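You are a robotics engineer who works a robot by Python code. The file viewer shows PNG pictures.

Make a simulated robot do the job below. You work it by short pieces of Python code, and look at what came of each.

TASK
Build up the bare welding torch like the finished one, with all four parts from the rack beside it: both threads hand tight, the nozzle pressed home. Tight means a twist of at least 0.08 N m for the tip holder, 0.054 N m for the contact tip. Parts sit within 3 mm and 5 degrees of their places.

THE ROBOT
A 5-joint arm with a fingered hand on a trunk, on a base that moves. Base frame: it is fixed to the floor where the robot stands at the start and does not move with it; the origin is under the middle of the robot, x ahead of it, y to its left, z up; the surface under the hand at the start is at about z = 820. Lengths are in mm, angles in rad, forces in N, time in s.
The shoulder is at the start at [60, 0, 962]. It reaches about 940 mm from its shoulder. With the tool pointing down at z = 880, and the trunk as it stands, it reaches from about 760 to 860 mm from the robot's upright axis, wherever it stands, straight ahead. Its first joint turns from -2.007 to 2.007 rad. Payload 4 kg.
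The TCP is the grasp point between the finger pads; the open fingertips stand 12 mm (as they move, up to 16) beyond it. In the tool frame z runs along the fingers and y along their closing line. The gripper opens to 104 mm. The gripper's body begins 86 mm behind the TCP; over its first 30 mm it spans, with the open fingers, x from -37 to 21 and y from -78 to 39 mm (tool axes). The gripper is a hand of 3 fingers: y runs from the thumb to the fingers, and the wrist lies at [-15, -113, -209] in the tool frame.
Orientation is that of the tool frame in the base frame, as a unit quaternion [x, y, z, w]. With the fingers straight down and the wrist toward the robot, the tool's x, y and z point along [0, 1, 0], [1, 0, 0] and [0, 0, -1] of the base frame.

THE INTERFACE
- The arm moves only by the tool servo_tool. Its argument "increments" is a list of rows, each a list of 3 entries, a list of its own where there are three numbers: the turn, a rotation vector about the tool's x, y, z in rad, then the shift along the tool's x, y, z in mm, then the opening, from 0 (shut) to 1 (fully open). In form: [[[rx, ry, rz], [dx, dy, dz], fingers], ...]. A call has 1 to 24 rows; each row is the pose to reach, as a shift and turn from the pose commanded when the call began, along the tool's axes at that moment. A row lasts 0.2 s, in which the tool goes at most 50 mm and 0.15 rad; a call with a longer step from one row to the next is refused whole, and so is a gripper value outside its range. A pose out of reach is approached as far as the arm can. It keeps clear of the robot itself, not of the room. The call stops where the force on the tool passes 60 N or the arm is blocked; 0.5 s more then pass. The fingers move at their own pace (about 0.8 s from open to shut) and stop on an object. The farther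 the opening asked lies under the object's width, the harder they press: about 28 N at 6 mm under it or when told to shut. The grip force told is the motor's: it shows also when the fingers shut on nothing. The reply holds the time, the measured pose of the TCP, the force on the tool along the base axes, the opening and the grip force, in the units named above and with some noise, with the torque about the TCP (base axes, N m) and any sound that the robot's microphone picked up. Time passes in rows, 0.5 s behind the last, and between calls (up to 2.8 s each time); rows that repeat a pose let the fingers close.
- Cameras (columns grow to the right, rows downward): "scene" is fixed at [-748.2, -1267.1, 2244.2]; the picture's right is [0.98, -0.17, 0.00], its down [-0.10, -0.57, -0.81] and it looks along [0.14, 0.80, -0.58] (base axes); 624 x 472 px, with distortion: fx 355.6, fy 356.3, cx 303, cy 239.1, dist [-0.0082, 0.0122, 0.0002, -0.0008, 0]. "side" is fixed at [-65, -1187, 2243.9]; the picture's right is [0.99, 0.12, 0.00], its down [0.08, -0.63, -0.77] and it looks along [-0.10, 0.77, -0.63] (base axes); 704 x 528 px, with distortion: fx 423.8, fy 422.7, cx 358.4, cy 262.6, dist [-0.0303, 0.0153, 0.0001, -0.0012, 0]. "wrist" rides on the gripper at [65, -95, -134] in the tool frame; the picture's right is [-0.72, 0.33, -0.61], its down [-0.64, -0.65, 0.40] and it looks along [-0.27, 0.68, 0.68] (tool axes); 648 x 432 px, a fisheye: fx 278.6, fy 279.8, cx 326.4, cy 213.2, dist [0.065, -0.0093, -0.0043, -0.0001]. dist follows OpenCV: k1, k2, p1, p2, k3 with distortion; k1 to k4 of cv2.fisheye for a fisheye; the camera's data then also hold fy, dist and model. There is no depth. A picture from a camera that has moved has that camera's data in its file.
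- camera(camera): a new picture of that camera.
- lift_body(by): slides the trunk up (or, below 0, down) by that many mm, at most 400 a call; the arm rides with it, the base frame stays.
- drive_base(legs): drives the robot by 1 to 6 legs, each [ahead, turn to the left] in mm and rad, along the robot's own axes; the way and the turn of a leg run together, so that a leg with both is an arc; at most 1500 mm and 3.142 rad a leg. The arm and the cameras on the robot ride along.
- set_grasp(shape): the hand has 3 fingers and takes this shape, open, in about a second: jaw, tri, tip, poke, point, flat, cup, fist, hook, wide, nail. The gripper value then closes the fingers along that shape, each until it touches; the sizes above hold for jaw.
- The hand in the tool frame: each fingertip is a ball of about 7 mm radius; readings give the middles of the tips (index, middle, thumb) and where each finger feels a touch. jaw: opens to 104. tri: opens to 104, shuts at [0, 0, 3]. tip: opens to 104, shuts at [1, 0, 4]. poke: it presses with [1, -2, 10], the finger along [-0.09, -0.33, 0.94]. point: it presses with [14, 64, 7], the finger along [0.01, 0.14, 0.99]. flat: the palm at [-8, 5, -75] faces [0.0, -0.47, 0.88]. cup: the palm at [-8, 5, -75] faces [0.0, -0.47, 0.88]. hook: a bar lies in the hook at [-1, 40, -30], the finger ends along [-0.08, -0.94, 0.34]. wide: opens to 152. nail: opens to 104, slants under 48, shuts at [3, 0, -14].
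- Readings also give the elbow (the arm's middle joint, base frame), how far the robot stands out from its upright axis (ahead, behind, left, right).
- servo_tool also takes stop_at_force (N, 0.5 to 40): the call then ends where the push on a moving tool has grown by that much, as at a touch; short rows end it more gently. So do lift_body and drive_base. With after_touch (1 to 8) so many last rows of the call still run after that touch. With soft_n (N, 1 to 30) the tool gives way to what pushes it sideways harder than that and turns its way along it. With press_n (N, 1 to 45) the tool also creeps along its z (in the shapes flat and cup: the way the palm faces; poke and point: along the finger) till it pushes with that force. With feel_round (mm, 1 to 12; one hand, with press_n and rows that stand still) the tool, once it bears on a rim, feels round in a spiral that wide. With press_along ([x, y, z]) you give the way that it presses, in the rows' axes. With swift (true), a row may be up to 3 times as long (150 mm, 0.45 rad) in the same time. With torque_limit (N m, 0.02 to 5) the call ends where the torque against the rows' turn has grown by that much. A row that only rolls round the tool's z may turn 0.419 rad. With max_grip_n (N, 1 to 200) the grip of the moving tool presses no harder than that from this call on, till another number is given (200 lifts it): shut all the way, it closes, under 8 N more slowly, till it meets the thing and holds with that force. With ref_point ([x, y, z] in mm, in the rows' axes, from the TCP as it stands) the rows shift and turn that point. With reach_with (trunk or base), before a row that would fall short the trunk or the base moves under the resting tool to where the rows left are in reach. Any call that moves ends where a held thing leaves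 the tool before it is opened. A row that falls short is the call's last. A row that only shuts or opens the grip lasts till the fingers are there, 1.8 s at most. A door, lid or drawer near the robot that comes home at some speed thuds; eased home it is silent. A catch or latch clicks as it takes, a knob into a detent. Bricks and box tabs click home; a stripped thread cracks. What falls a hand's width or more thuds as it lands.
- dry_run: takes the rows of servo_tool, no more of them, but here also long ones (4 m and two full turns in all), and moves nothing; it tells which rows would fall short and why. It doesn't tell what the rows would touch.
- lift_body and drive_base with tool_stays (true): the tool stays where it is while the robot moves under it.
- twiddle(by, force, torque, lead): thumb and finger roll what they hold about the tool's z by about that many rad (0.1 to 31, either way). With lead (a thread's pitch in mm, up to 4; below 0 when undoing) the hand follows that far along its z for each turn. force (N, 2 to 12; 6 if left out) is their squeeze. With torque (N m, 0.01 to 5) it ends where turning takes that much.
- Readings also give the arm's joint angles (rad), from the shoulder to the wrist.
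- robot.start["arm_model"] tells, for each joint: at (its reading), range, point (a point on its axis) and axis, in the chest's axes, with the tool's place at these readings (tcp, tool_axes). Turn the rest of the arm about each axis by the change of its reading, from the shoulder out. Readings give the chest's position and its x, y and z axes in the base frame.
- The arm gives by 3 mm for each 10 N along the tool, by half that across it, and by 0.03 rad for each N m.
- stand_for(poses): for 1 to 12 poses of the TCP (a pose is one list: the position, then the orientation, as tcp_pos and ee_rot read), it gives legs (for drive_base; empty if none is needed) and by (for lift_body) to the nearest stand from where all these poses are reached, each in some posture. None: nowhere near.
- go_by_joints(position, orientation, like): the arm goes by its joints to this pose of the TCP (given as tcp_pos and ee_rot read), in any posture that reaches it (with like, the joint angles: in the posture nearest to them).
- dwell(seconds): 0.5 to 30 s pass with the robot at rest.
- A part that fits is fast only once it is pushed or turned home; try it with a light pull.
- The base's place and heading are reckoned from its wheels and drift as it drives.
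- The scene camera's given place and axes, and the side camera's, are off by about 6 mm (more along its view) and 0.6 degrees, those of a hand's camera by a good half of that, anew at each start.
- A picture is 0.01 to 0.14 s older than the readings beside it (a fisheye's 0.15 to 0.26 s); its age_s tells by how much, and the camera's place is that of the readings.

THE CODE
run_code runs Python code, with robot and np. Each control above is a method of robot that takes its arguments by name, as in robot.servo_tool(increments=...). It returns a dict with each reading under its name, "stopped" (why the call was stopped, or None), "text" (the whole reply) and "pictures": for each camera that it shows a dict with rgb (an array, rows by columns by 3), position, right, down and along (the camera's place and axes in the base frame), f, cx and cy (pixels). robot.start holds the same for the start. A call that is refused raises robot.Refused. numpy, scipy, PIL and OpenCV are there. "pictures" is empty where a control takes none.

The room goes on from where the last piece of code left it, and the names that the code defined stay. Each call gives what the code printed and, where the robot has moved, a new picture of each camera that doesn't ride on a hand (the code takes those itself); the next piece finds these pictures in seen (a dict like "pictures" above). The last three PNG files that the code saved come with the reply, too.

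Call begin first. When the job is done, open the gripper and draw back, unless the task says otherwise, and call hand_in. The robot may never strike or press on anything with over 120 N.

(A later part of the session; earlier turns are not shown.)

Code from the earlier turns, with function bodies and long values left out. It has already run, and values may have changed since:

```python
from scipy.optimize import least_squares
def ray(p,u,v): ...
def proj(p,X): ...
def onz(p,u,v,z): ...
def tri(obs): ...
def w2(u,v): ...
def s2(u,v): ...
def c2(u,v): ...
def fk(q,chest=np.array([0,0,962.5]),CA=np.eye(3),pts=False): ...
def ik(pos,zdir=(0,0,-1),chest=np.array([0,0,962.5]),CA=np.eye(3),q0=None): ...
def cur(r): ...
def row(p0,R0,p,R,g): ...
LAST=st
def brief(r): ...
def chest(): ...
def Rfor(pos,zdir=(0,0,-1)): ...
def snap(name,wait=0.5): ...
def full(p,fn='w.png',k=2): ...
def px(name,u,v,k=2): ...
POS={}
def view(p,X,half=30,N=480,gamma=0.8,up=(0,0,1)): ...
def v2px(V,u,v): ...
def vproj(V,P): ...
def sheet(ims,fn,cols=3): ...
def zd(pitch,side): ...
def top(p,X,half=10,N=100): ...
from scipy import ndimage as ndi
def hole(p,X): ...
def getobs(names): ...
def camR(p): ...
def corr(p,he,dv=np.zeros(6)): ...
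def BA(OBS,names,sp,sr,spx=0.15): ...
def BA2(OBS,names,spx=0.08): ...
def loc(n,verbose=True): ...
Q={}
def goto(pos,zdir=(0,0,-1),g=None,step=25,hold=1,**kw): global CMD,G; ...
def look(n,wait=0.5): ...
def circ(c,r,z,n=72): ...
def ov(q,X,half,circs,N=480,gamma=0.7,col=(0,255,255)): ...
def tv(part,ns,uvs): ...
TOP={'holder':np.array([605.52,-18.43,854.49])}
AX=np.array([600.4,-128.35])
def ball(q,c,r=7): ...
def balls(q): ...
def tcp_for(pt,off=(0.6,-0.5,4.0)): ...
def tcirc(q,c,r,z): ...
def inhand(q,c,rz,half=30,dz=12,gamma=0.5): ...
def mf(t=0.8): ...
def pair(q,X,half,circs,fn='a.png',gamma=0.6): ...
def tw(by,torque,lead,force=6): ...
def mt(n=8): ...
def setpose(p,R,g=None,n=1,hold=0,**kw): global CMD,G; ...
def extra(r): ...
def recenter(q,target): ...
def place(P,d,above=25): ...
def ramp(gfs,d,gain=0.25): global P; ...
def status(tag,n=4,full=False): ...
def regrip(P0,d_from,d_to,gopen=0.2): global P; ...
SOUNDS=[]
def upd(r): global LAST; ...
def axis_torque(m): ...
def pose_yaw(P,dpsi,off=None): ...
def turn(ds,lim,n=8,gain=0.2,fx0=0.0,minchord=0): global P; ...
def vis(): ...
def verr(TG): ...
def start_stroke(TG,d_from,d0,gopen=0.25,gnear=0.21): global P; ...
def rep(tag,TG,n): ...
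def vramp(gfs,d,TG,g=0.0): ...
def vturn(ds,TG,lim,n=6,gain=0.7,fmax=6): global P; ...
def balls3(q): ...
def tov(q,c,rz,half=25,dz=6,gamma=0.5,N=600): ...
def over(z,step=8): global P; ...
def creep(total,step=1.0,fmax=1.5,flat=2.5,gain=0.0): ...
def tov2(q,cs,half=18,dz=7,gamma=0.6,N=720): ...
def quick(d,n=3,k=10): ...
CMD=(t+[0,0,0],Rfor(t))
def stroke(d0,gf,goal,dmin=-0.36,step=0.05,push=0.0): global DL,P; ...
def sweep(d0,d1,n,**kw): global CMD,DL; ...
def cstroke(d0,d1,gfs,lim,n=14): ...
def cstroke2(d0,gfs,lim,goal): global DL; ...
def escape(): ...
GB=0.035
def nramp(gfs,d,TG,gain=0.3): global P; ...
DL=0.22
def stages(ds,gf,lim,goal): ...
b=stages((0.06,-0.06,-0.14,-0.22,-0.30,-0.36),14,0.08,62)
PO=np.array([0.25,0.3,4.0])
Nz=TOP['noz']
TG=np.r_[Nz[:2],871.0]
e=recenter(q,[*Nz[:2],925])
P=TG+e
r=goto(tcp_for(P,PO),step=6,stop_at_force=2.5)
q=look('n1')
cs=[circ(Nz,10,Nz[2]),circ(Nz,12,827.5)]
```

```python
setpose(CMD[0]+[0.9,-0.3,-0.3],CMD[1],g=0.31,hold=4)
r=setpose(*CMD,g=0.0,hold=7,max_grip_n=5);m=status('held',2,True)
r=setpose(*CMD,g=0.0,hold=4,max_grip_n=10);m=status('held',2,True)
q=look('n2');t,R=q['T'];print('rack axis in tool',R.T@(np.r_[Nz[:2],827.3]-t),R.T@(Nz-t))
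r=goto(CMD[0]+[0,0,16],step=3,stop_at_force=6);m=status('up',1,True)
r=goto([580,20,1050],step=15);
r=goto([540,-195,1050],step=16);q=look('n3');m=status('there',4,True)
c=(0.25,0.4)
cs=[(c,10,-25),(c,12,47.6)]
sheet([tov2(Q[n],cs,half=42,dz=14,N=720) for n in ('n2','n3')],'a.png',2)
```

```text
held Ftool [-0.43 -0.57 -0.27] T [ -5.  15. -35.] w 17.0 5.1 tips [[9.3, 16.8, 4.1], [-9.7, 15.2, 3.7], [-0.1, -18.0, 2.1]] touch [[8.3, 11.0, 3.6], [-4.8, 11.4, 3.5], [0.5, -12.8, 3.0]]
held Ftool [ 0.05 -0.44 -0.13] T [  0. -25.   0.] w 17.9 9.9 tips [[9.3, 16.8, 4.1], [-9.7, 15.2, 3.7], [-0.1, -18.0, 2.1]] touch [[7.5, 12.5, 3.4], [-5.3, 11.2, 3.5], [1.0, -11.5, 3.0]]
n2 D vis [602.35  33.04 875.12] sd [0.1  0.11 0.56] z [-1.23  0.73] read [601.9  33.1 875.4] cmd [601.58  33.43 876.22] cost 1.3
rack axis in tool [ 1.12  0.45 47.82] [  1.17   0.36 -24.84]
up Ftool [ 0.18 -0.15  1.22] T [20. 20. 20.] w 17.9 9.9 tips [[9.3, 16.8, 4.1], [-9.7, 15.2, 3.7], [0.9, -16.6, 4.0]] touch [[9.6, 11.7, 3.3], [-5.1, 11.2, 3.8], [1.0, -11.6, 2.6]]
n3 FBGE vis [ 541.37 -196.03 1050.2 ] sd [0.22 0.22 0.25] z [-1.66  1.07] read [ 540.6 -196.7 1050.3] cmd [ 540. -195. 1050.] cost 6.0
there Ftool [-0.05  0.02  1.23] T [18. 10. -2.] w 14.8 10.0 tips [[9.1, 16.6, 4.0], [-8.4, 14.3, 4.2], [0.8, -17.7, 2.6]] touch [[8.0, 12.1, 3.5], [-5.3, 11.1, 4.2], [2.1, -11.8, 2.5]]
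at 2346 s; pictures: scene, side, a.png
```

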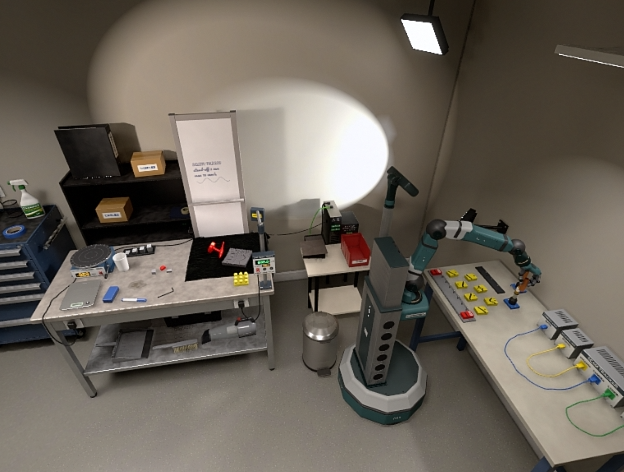

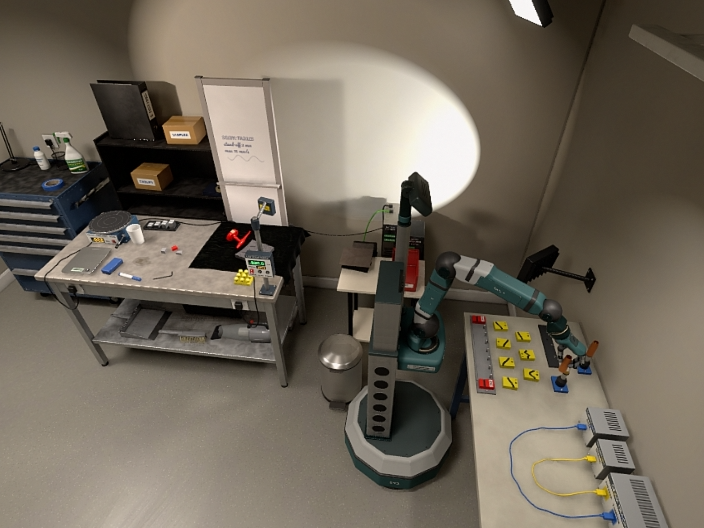

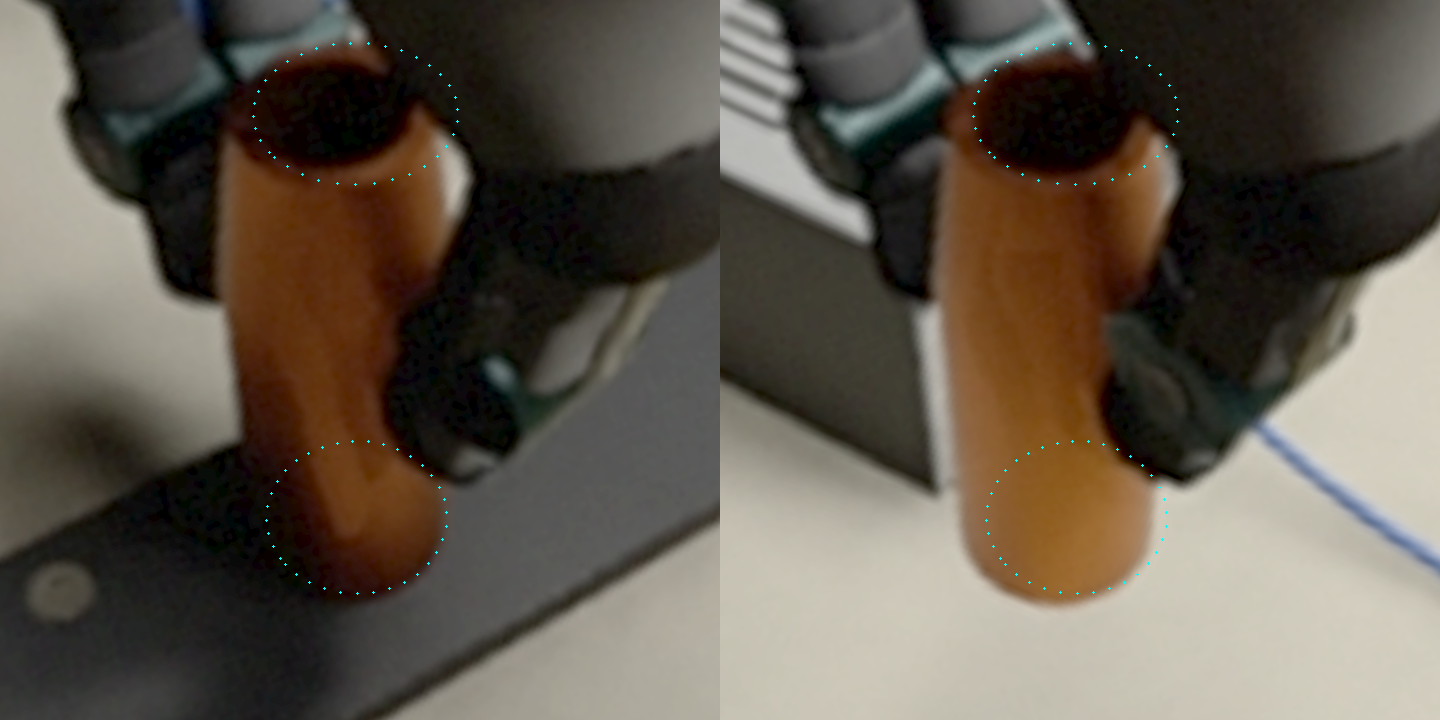

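```python
def fitrim(q,c0,r0,z,a0,a1):
    t,R=q['T'];img=q['rgb'].astype(float);g=img[...,2]
    cam=R.T@(q['position']-t);phi=np.arctan2(cam[1]-c0[1],cam[0]-c0[0]);pts=[]
    for a in phi+np.radians(np.arange(a0,a1,5)):
        rr=np.arange(r0-4,r0+4.01,0.1);Pt=np.c_[c0[0]+rr*np.cos(a),c0[1]+rr*np.sin(a),np.full(len(rr),z)]
        uv=proj(q,t+Pt@R.T);v=ndi.map_coordinates(g,[uv[:,1],uv[:,0]],order=3)
        k=np.argmax(np.gradient(ndi.gaussian_filter1d(v,3)));pts.append(Pt[k,:2])
    pts=np.array(pts);s=least_squares(lambda x:np.linalg.norm(pts-x[:2],axis=1)-x[2],[*c0,r0]);return s.x,np.std(s.fun)
print(fitrim(Q['n3'],(2.7,1.4),12.4,47.8,-80,81))
q=look('n4');print(fitrim(q,(2.7,1.4),12.4,47.8,-80,81))
TT=np.mean([r['touch'] for r in [upd(robot.dwell(seconds=0.5)) for i in range(8)]],0);print(TT)
print(least_squares(lambda x:np.linalg.norm(TT[:,:2]-x[:2],axis=1)-x[2],[0,0,12]).x)
c=(2.6,1.3)
sheet([tov2(q,[(c,7.7,-24.9),(c,10.2,-24.9),(c,12.3,-1),(c,12.3,47.8)],half=42,dz=14,N=900)],'a.png',1)
```

```text
(array([ 2.96,  1.15, 12.76]), np.float64(0.08300262662179454))
n4 FBGE vis [ 541.33 -196.01 1050.18] sd [0.22 0.22 0.25] z [-1.69  1.04] read [ 540.6 -196.6 1050.3] cmd [ 540. -195. 1050.] cost 6.2
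(array([ 2.33,  0.46, 12.57]), np.float64(0.09051991506990197))
[[  8.2   12.06   3.94]
 [ -5.01  10.89   4.  ]
 [  1.1  -12.01   3.15]]
[ 2.56  0.64 12.74]
at 2350 s; pictures: scene, side, a.png
```

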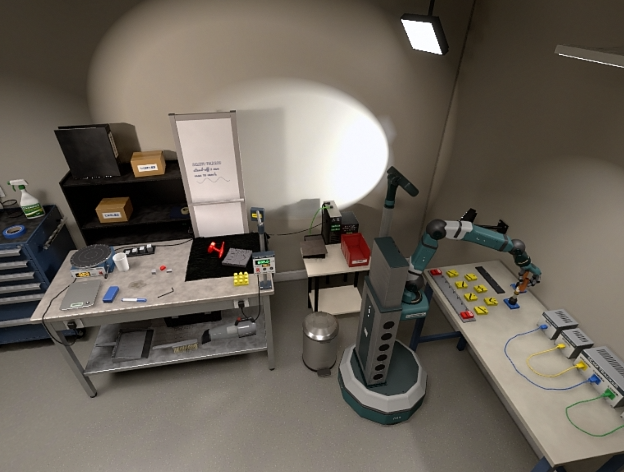

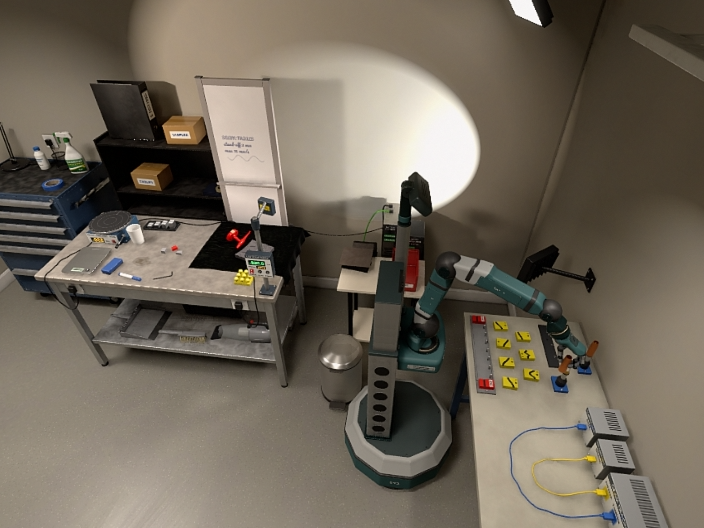

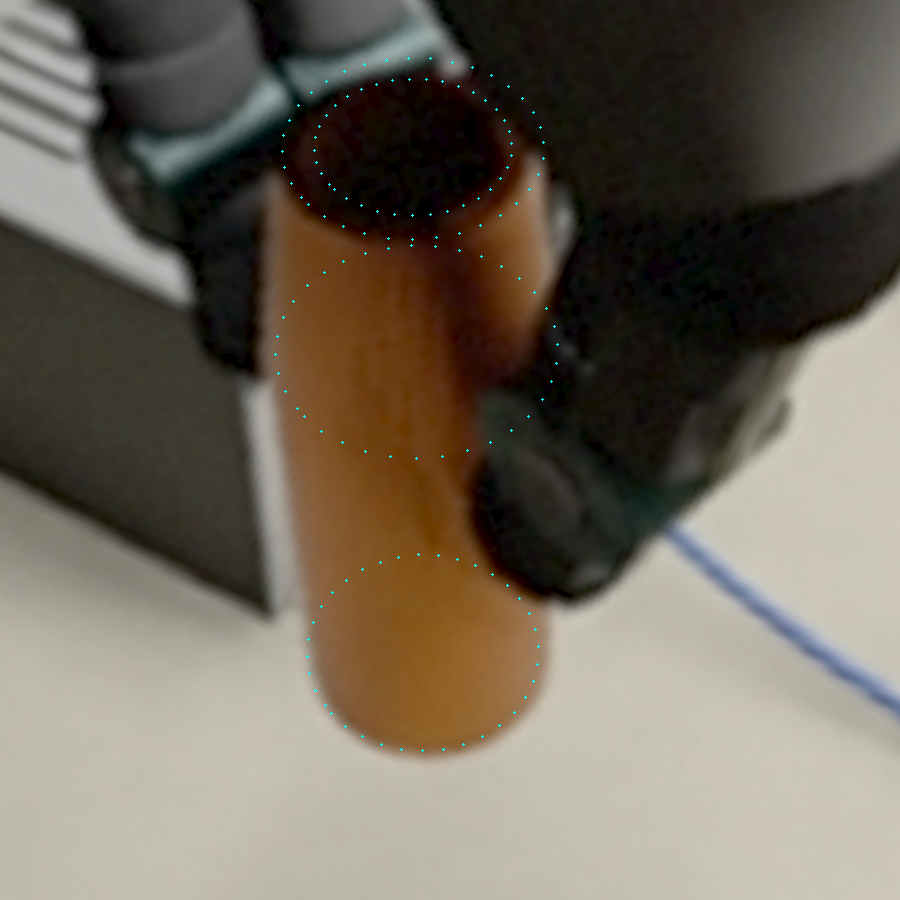

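```python
PO=np.array([2.35,0.5,47.8])
P=np.r_[AX+[-1.3,0.9],1000];DZ=0.0
over(1000,12);TG=over(985,5)
def rimcheck(n):
    q=look(n);f,s=fitrim(q,PO[:2],12.6,47.8,-85,86);t,R=q['T'];print('fit',f,round(s,2),'rim in base',t+R@np.r_[f[:2],47.8]);return q,f
q,f=rimcheck('n5');e=recenter(q,TG);print(e);P=P+np.r_[e[:2],0]
im0=tov2(q,[(PO[:2],12.6,47.8)],half=42,dz=40,N=600)
TG=over(956,4);m=status('in',2);q=look('n6');e=recenter(q,TG);print(e)
t,R=q['T']
sheet([im0,ov(q,[*AX,950],36,[tcirc(q,PO[:2],12.6,47.8),circ(AX,10,943.5),circ(AX,11.7,907)],600,0.6)],'a.png',2)
```

```text
n5 FB vis [ 599.13 -129.56 1031.77] sd [0.21 0.22 0.32] z [0.49 0.99] read [ 600.  -129.4 1032. ] cmd [ 598.01 -129.59 1032.8 ] cost 2.3
fit [ 2.82 -0.86 12.2 ] 0.74 rim in base [ 599.07 -126.56  983.98]
[ 0.15 -0.97  1.02]
in Ftool [-0.08  0.2   1.34] T [-15. -10. -10.] w 17.0 10.5
n6 FB vis [ 599.78 -130.42 1003.7 ] sd [0.19 0.2  0.29] z [0.77 0.01] read [ 599.5 -130.1 1002.6] cmd [ 598.16 -130.57 1003.8 ] cost 3.1
[-0.52 -0.07  0.1 ]
at 2359 s; pictures: scene, side, a.png
```

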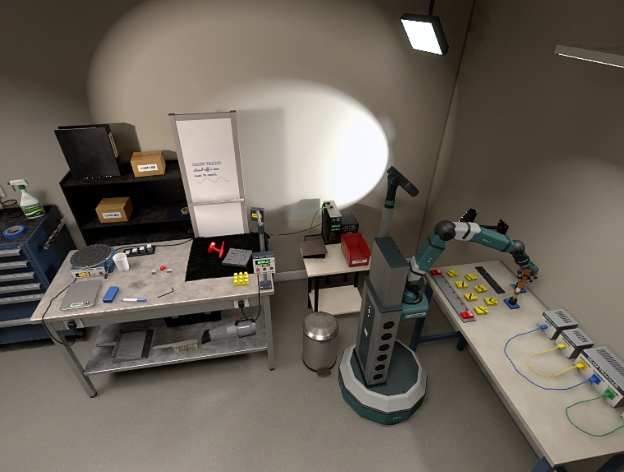

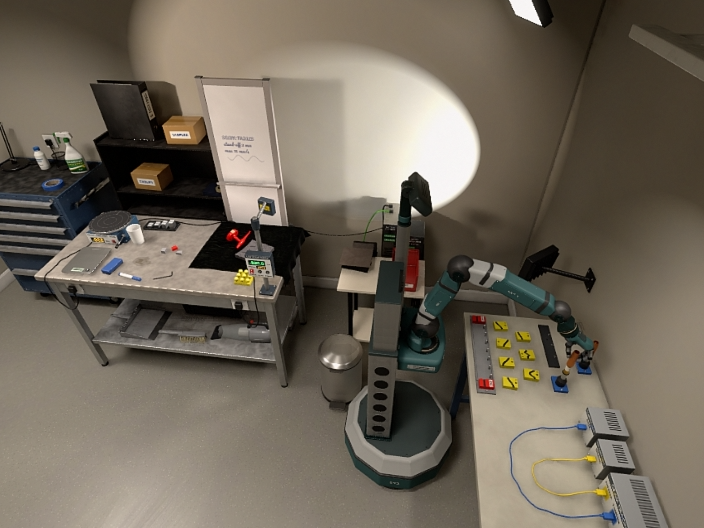

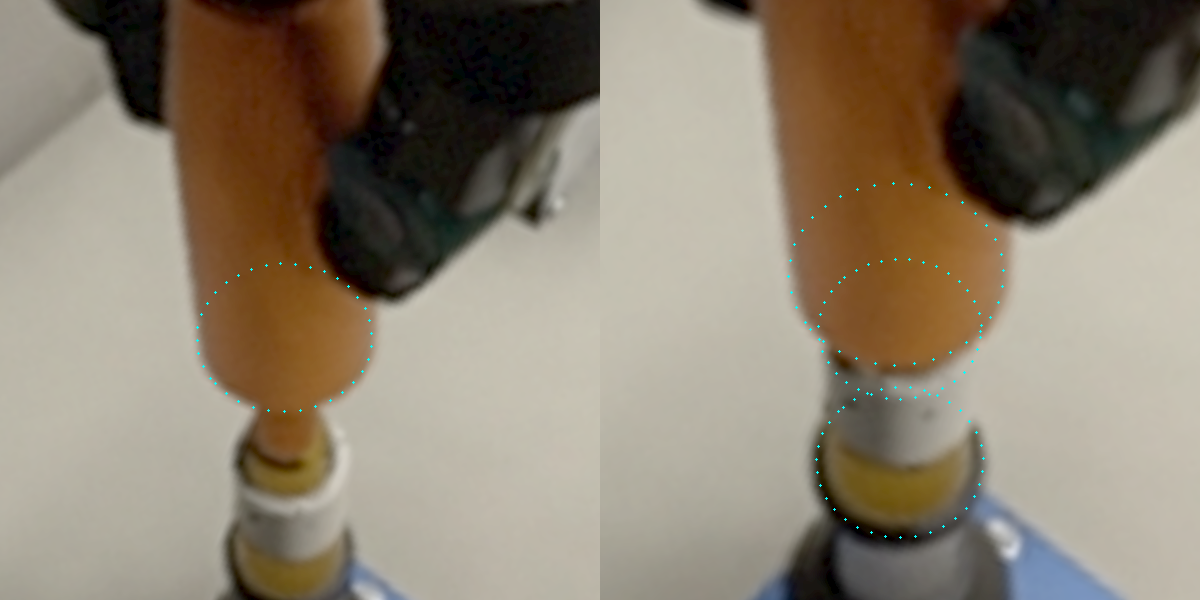

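```python
goto(CMD[0]-[0,0.2,8],step=3,stop_at_force=2)
d=creep(12,1.0,fmax=0.8,flat=2.0,gain=0.25)
q=look('n7');t,R=q['T']
pair(q,[*AX,940],36,[tcirc(q,PO[:2],12.6,47.8),circ(AX,11.7,907)])
```

```text
foot [ 600.67 -128.36  946.55] F [ 0.13  0.02 -1.21] w 17.2 9.7
foot [ 600.77 -128.4   945.49] F [-0.25 -0.08 -1.34] w 17.2 10.4
foot [ 600.88 -128.36  944.96] F [-0.11  0.06 -1.31] w 17.2 9.9
foot [ 601.11 -128.2   943.7 ] F [ 0.05  0.17 -1.08] w 17.2 10.3
foot [ 600.43 -127.92  942.61] F [-0.07  0.1  -1.1 ] w 17.2 9.7
foot [ 600.67 -127.87  941.44] F [-0.02 -0.13 -1.25] w 17.2 9.8
foot [ 600.98 -127.97  940.3 ] F [ 0.02  0.17 -1.53] w 17.2 9.9
foot [ 600.12 -127.83  939.57] F [ 0.1  -0.06 -1.1 ] w 17.2 10.0
foot [ 600.25 -127.82  938.11] F [-0.03  0.1  -1.27] w 17.2 9.7
foot [ 600.31 -128.54  937.09] F [-0.35 -0.05 -1.01] w 17.2 10.2
foot [ 600.53 -128.37  936.27] F [ 0.09 -0.14 -1.28] w 17.2 10.0
foot [ 600.63 -128.36  935.85] F [-0.1   0.15 -1.25] w 17.2 9.8
n7 FB vis [ 599.48 -130.47  983.63] sd [0.17 0.18 0.27] z [ 0.87 -0.6 ] read [ 599.8 -130.1  983.6] cmd [ 598.16 -130.77  983.8 ] cost 1.5
at 2376 s; pictures: scene, side, a.png
```

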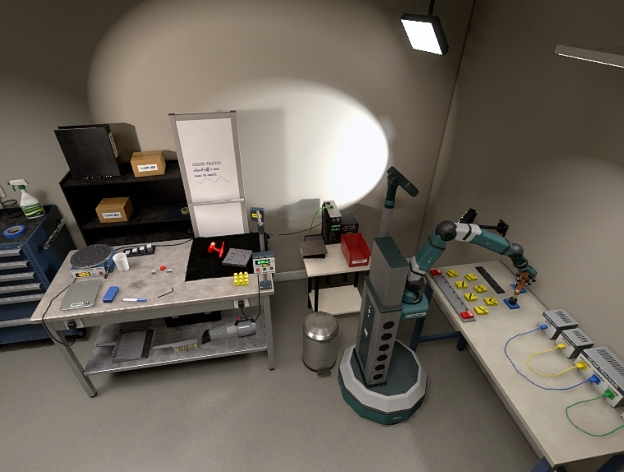

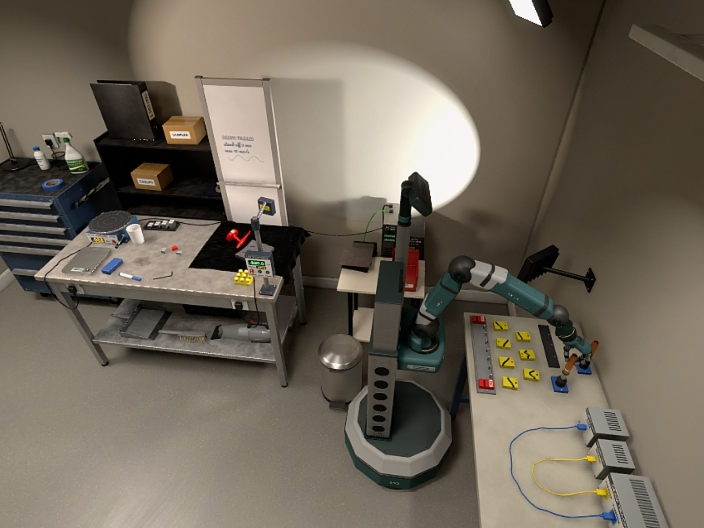

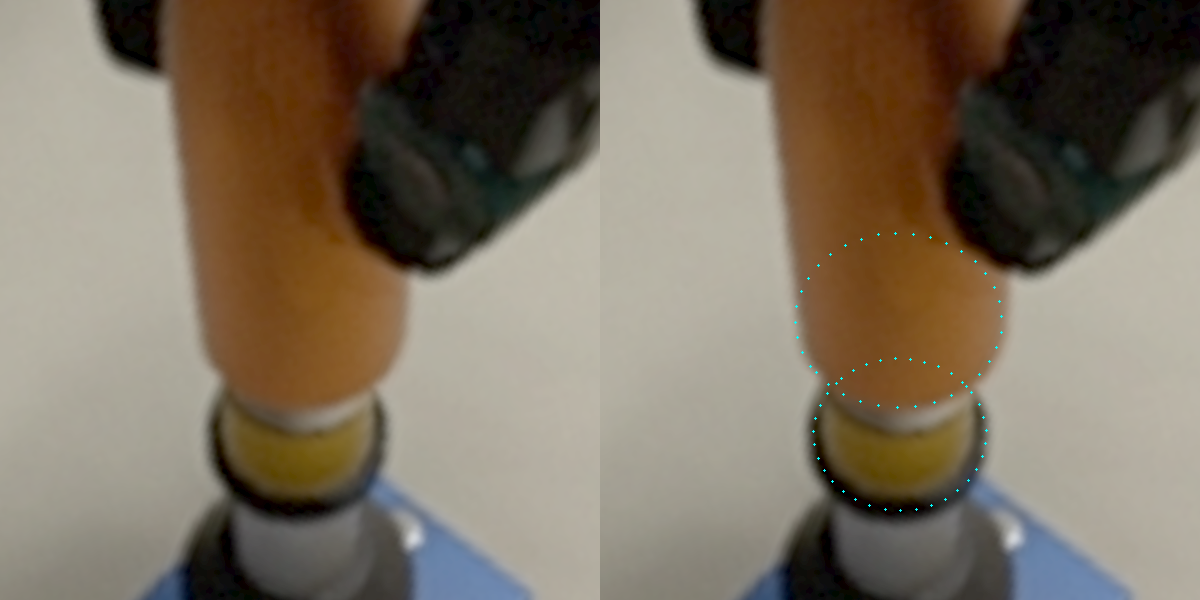

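```python
d=creep(10,2.0,fmax=1.0,flat=2.0,gain=0.25)
if d>=10: d=creep(22,1.0,fmax=4.0,flat=3.0,gain=0.25)
q=look('n8');t,R=q['T'];print(SOUNDS)
pair(q,[*AX,925],36,[tcirc(q,PO[:2],12.6,47.8),circ(AX,11.7,907)])
```

```text
foot [ 600.87 -128.34  933.51] F [-0.11 -0.12 -1.37] w 17.2 10.3
foot [ 600.88 -128.22  931.96] F [-0.1   0.01 -1.24] w 16.6 10.0
foot [ 600.97 -129.15  929.6 ] F [-0.02  0.26 -1.4 ] w 16.6 9.7
foot [ 601.07 -129.03  927.39] F [ 0.02  0.16 -1.14] w 16.9 9.7
foot [ 600.24 -128.62  925.41] F [ 0.01  0.18 -1.35] w 16.9 9.8
foot [ 600.63 -128.55  924.29] F [-0.22  0.   -1.16] w 16.9 9.8
foot [ 600.78 -128.47  923.82] F [ 0.05  0.22 -1.3 ] w 16.9 9.8
foot [ 600.92 -129.17  922.34] F [-0.12 -0.26 -1.29] w 16.9 10.4
foot [ 601.14 -128.86  920.72] F [ 0.34  0.   -1.14] w 16.9 10.0
foot [ 601.13 -128.86  920.7 ] F [ 0.04  0.16 -1.34] w 16.9 9.9
foot [ 601.14 -128.77  919.8 ] F [-0.28  0.11  0.34] w 17.0 9.9
foot [ 600.41 -128.4   919.2 ] F [0.68 0.43 1.08] w 17.0 10.3
foot [ 600.48 -128.16  918.76] F [ 0.24 -0.03  1.97] w 17.0 10.0
foot [ 600.53 -128.53  918.21] F [0.68 0.12 2.74] w 17.4 10.1
foot [ 600.58 -128.46  917.14] F [0.33 0.18 3.22] w 17.4 10.0
foot [ 600.87 -128.33  915.36] F [0.29 0.08 1.87] w 16.0 10.2
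foot [ 600.65 -128.28  914.36] F [ 0.25 -0.3   2.72] w 16.0 9.6
foot [ 600.66 -128.28  914.33] F [ 0.17 -0.4   2.41] w 16.0 10.2
foot [ 600.71 -128.04  913.64] F [ 0.26 -0.17  3.14] w 16.1 10.0
foot [ 600.74 -127.98  912.81] F [ 0.17 -0.16  4.94] w 16.1 9.8
n8 FB vis [ 599.51 -130.11  960.58] sd [0.15 0.16 0.24] z [2.93 0.1 ] read [ 599.2 -129.8  960.4] cmd [ 598.5  -130.63  958.8 ] cost 2.3
[]
at 2403 s; pictures: scene, side, a.png
```

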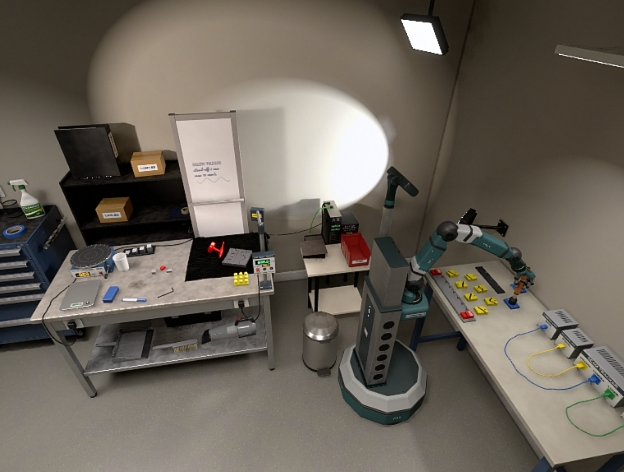

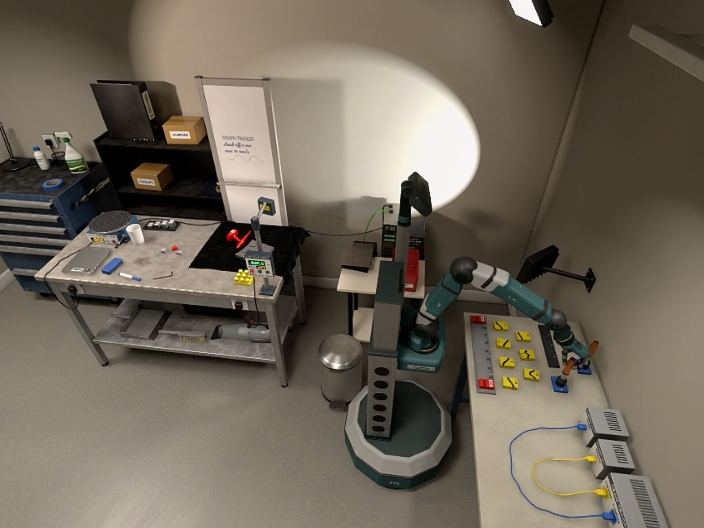

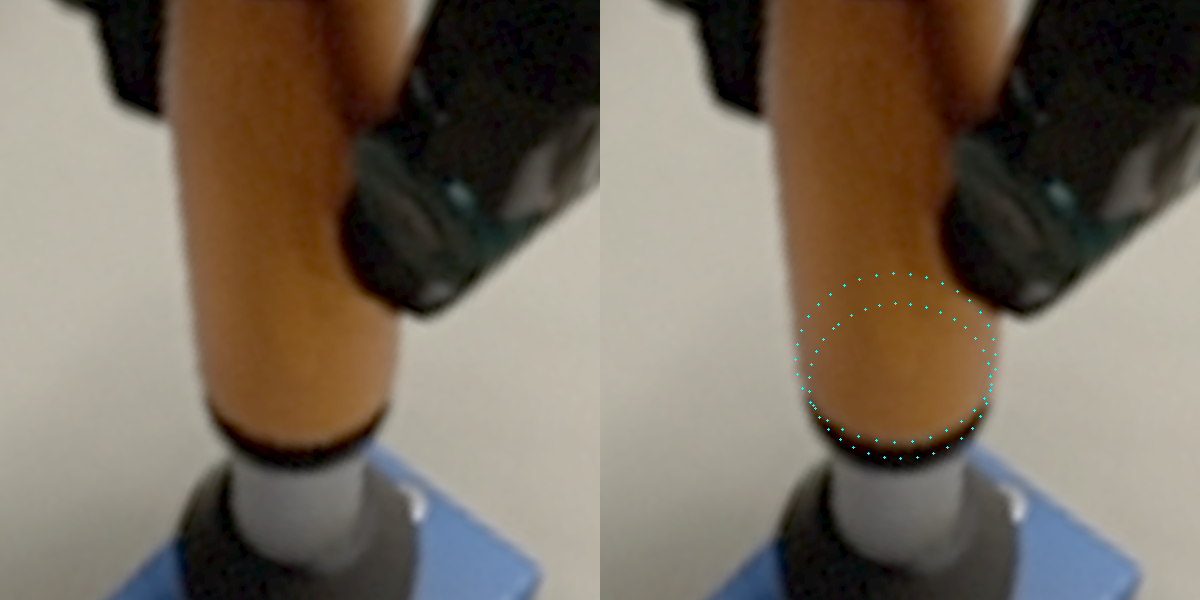

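```python
r=setpose(*CMD,g=0.0,hold=4,max_grip_n=14);r=setpose(*CMD,g=0.0,hold=4,max_grip_n=17);m=status('grip',2,True)
d=creep(12,1.0,fmax=17.0,flat=4.0,gain=0.2)
q=look('n9');t,R=q['T'];print(SOUNDS)
pair(q,[*AX,925],36,[tcirc(q,PO[:2],12.6,47.8),circ(AX,11.7,907)])
```

```text
grip Ftool [-0.17  0.12 -4.52] T [-15.   0. -15.] w 16.0 16.8 tips [[9.4, 16.1, 3.1], [-9.7, 12.8, 3.3], [-0.2, -17.1, 3.3]] touch [[8.3, 12.2, 3.6], [-4.2, 9.3, 4.9], [1.0, -11.9, 2.9]]
foot [ 601.22 -128.4   912.32] F [-0.69  0.03  5.82] w 15.8 17.0
foot [ 601.03 -128.51  912.14] F [-0.46 -0.22  6.28] w 15.8 16.8
foot [ 601.04 -128.72  911.3 ] F [-0.45 -0.66  7.34] w 16.6 16.7
foot [ 601.06 -128.69  910.81] F [-0.39 -0.53  8.64] w 16.7 16.9
foot [ 601.15 -128.55  910.65] F [-0.42 -0.78  9.32] w 16.7 17.1
foot [ 601.16 -128.69  909.97] F [-0.85 -1.   10.96] w 16.7 17.0
foot [ 601.13 -129.12  909.78] F [-1.14 -0.13 11.13] w 16.7 16.6
SOUND heard: snap
foot [ 600.94 -128.88  907.26] F [-0.75 -0.19  8.78] w 16.7 16.5
foot [ 600.88 -129.34  906.69] F [-0.46 -0.01  8.83] w 16.7 16.9
foot [ 600.43 -129.22  906.31] F [-0.58  0.51  9.35] w 16.7 16.8
foot [ 600.45 -129.04  905.93] F [-0.83 -0.21 11.33] w 16.7 17.0
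foot [ 600.49 -128.96  905.84] F [-1.44 -0.74 13.  ] w 16.9 17.1
n9 FB vis [ 598.97 -130.98  953.65] sd [0.14 0.16 0.23] z [ 8.69 -2.5 ] read [ 598.  -131.2  953.2] cmd [ 596.99 -131.37  946.8 ] cost 2.1
[(2418.3, 'heard: snap')]
at 2425 s; pictures: scene, side, a.png
```

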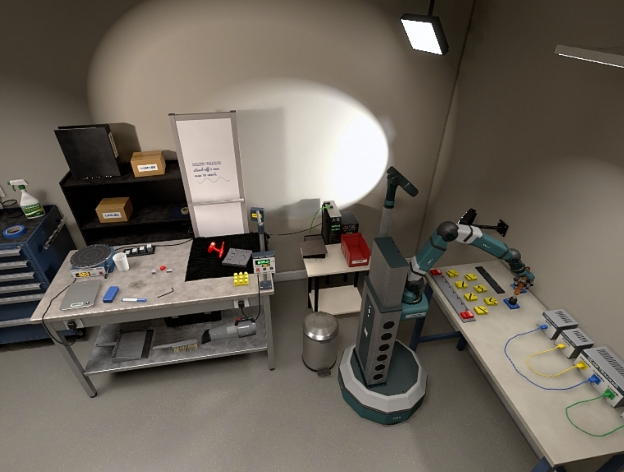

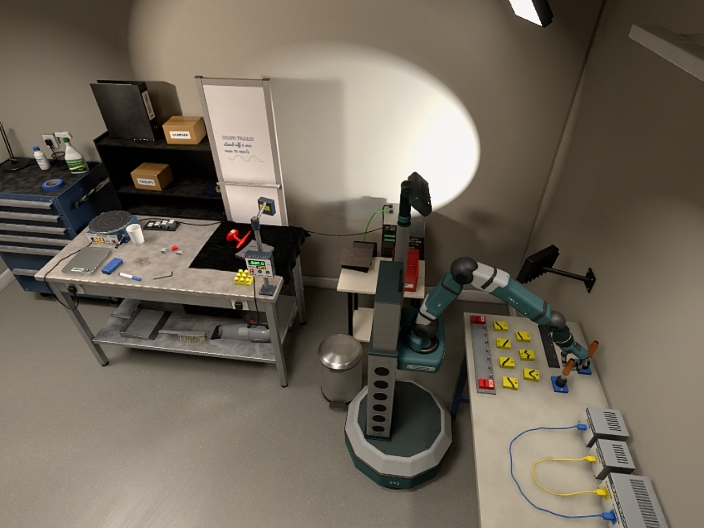

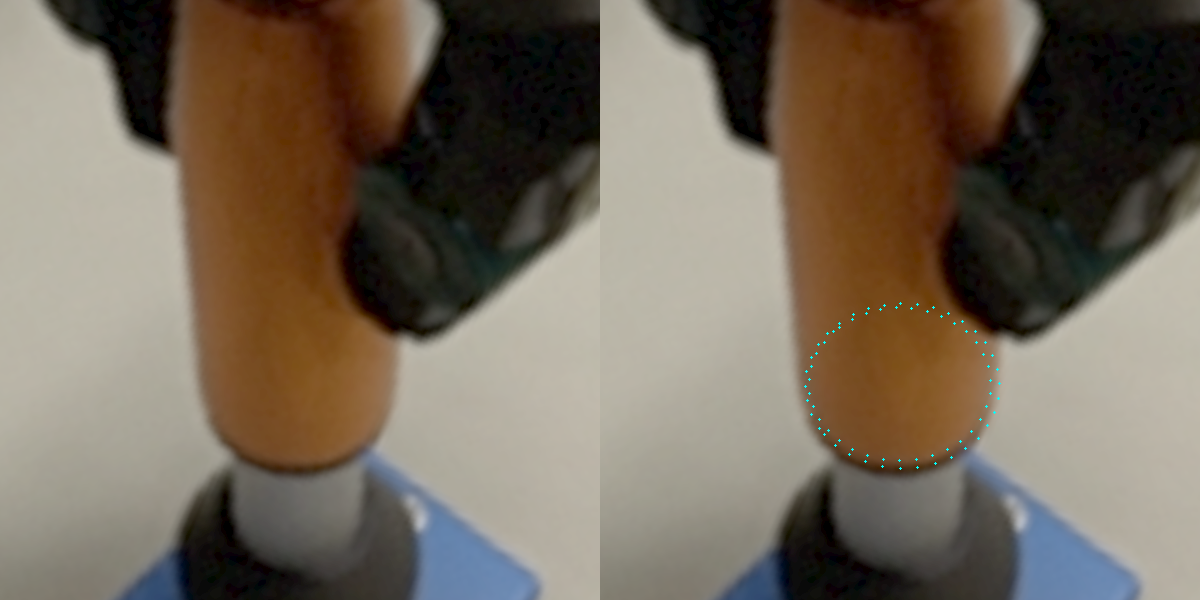

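```python
for i in range(12):
    setpose(CMD[0]+[0.15,0.05,1.0],CMD[1]);f=mf();t,R=vis()['T'];print('foot',t+R@PO,'F',f)
    if f[2]<-3.5: break
setpose(CMD[0]-[0,0,1.5],CMD[1]);print(mf())
r=setpose(*CMD,g=0.42,hold=6);r=setpose(CMD[0]+[0,0,55],CMD[1],n=10,stop_at_force=3);brief(r)
goto((530,-160,1020));goto((520,-150,965),zd(0.55,0));qa=look('f1')
goto((520,-120,1000));qb=look('f2')
goto((560,-130,1060));qc=look('f3')
full(qa,'b.png')
FN=POS['fin'].copy()
sheet([view(q,[*c,945],55,480,0.7)[0] for c in (AX,FN[:2]) for q in (qa,qb,qc)],'a.png',3);print(SOUNDS)
```

```text
foot [ 600.53 -128.92  905.84] F [-1.31 -0.91 11.71]
foot [ 600.47 -128.82  906.03] F [-0.85 -0.6   9.84]
foot [ 600.33 -129.12  906.08] F [-0.7   1.14  7.9 ]
foot [ 600.39 -128.96  906.11] F [-0.53 -0.13  6.24]
foot [ 600.36 -129.17  906.19] F [-0.33  1.43  4.74]
foot [ 600.29 -128.9   906.53] F [-0.6  -0.22  2.32]
foot [ 600.33 -128.87  906.72] F [-1.5  -0.13  1.81]
foot [ 600.22 -128.82  906.88] F [-1.06 -0.08  0.14]
foot [ 600.34 -128.87  907.01] F [-2.37  0.23 -1.59]
foot [ 600.32 -129.08  907.54] F [-1.09  0.42 -4.45]
[-0.58  0.53 -2.03]
{'stopped': None, 'tcp_pos': [599.0, -131.9, 1009.0], 'ee_rot': [0.795, 0.607, 0.0, 0.001], 'contact_force': [0.4, -0.6, 0.3], 'wrist_torque': [0.01, 0.01, -0.02], 'width': 42.0, 'gripper_force': 0.0, 'fingertips': [[8.4, 28.8, 4.2], [-9.2, 28.6, 4.1], [-0.1, -30.2, 3.8]]}
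f1 B vis [ 521.7 -149.9  963.2] sd [0.27 0.18 0.5 ] z [520.05   1.46] read [ 521.6 -150.5  963.6] cmd [ 520. -150.  965.] cost 4.7
f2 DFBGE vis [ 520.29 -120.13  999.83] sd [0.17 0.15 0.15] z [-2.46 -0.12] read [ 521.1 -119.4 1000. ] cmd [ 520. -120. 1000.] cost 3.7
f3 DFBGE vis [ 561.31 -130.2  1060.02] sd [0.22 0.21 0.2 ] z [-2.77  0.97] read [ 561.2 -130.5 1060.2] cmd [ 560. -130. 1060.] cost 1.7
[(2418.3, 'heard: snap')]
at 2451 s; pictures: scene, side, b.png, a.png
```

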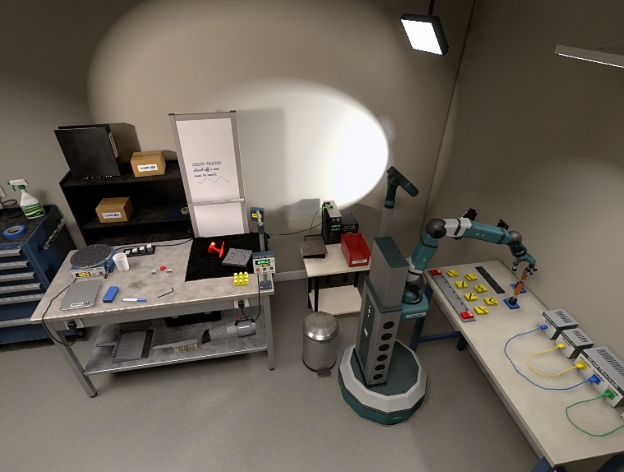

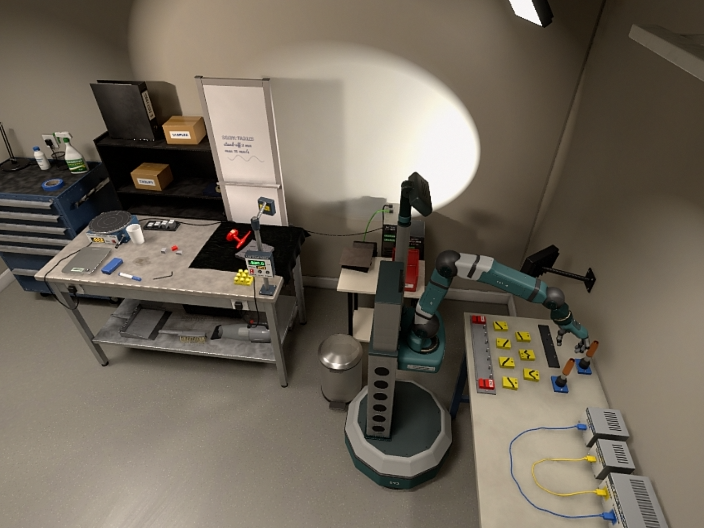

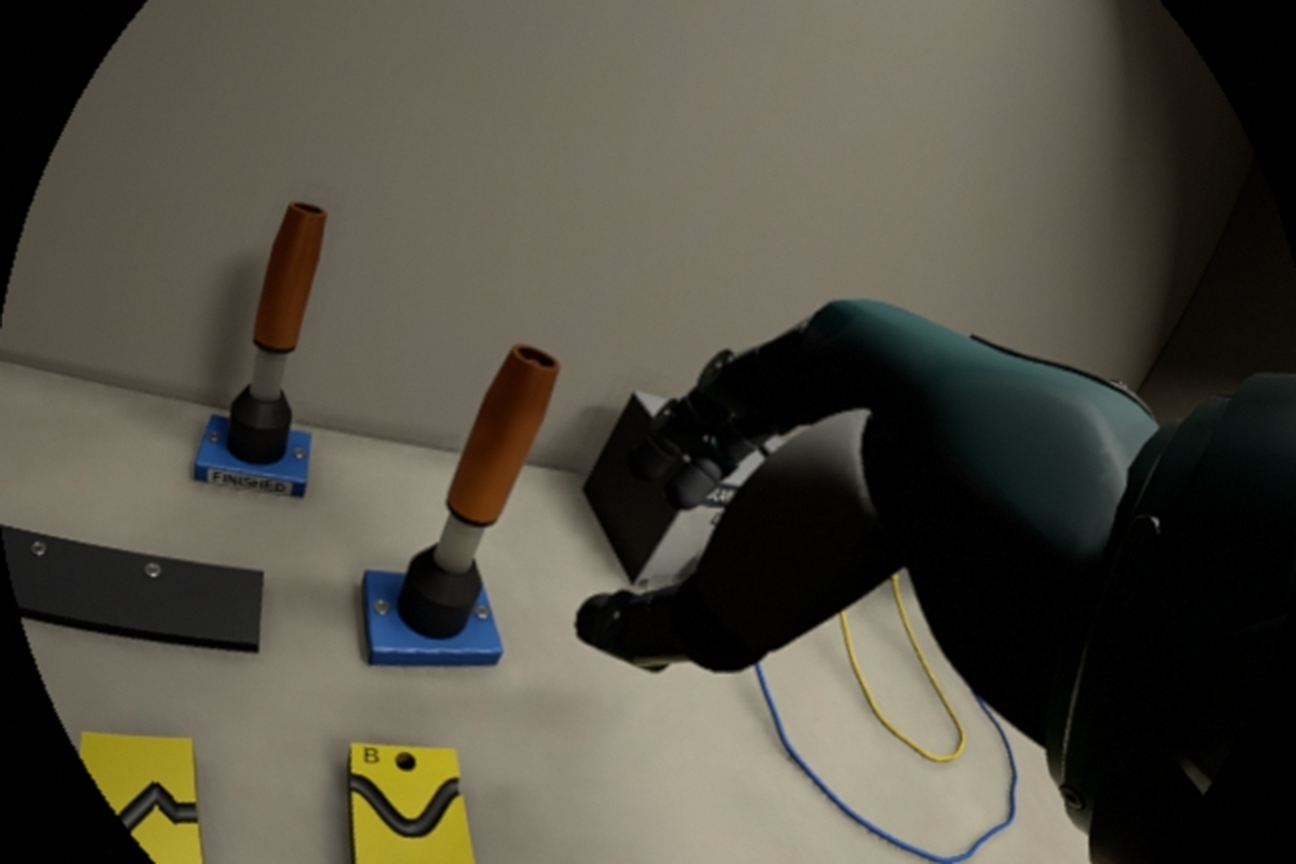

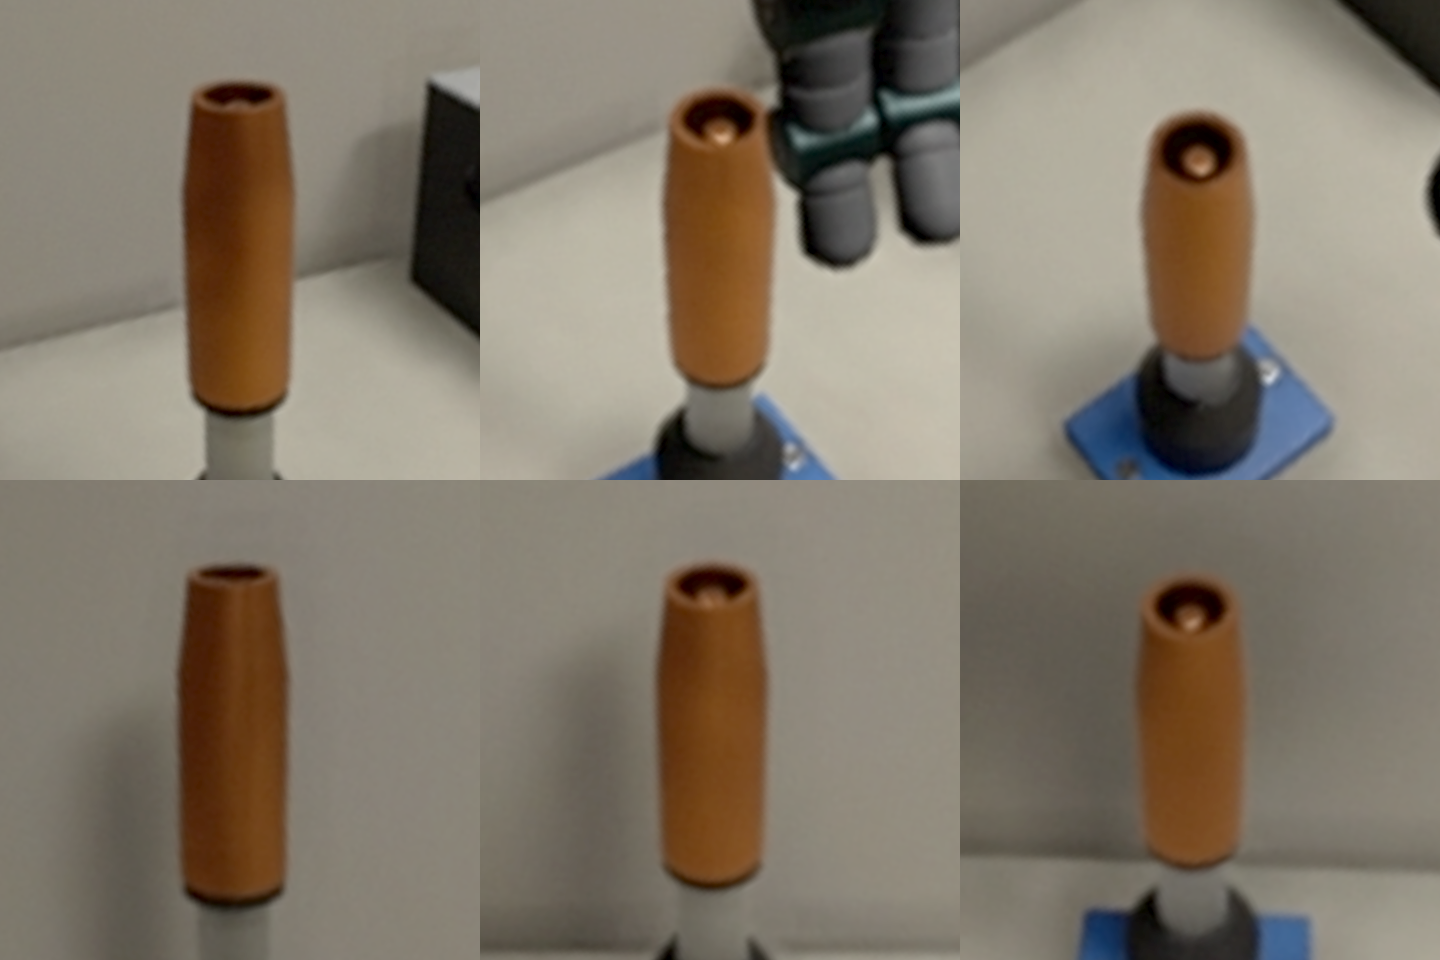

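```python
for c,uvs in ((AX,[(239,96),(239,120),(238,148)]),(FN[:2],[(233,94),(232,106),(230,126)])):
    print(tri([v2px(view(q,[*c,945],55,480,0.7)[1],*uv) for q,uv in zip((qa,qb,qc),uvs)]))
r=goto((540,-60,1150),g=1.0,hold=4);brief(r)
q=look('end');full(q,'a.png');print(SOUNDS)
```

```text
(array([ 602.46, -129.42,  978.77]), array([0.23, 0.16, 0.18]))
(array([717.87, -28.37, 978.78]), array([0.25, 0.22, 0.37]))
{'stopped': None, 'tcp_pos': [541.1, -60.4, 1149.7], 'ee_rot': [0.76, 0.649, -0.002, -0.002], 'contact_force': [0.3, 0.4, 0.2], 'wrist_torque': [0.0, 0.02, 0.0], 'width': 96.1, 'gripper_force': 0.0, 'fingertips': [[9.4, 57.0, 2.3], [-8.4, 59.3, 3.9], [0.8, -59.2, 1.1]]}
end DFBGECA vis [ 541.12  -60.49 1150.27] sd [0.28 0.28 0.19] z [-5.44  1.44] read [ 541.1  -60.4 1149.7] cmd [ 540.  -60. 1150.] cost 1.9
[(2418.3, 'heard: snap')]
at 2455 s; pictures: scene, side, a.png
```

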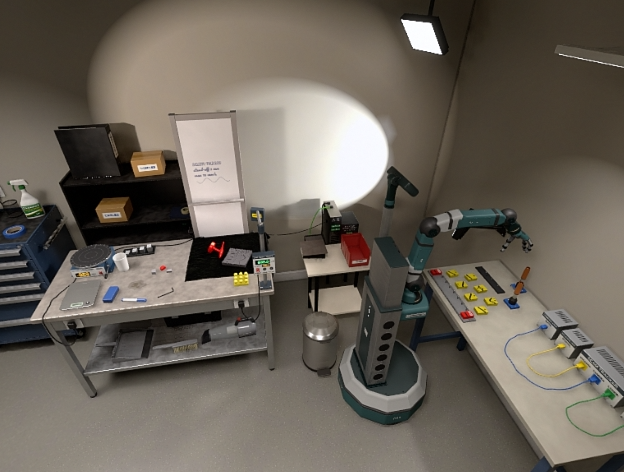

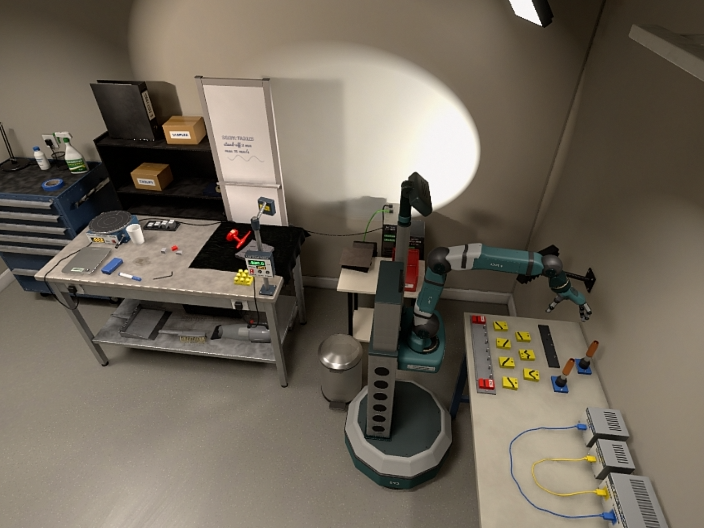

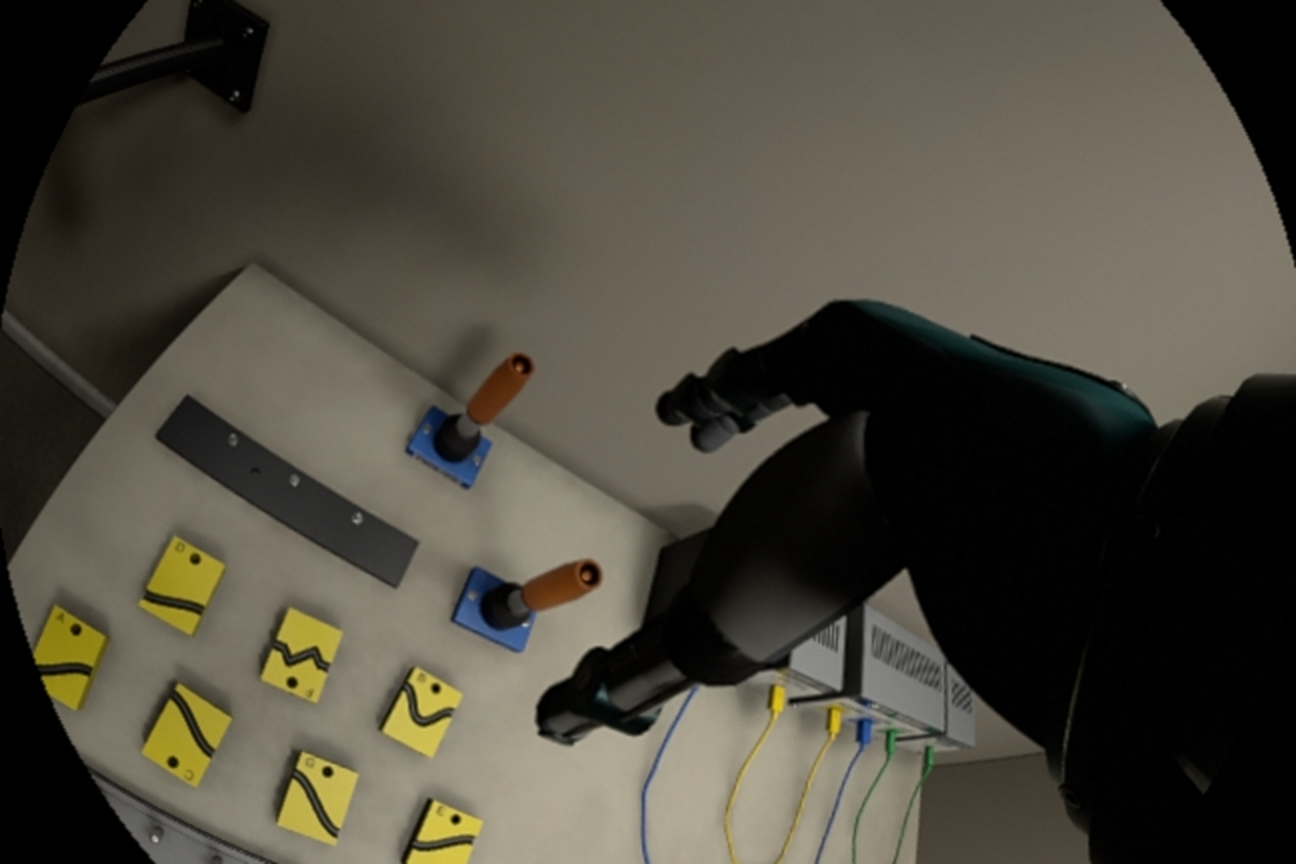

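Request:
hand_in()

```text
Handed in.
```

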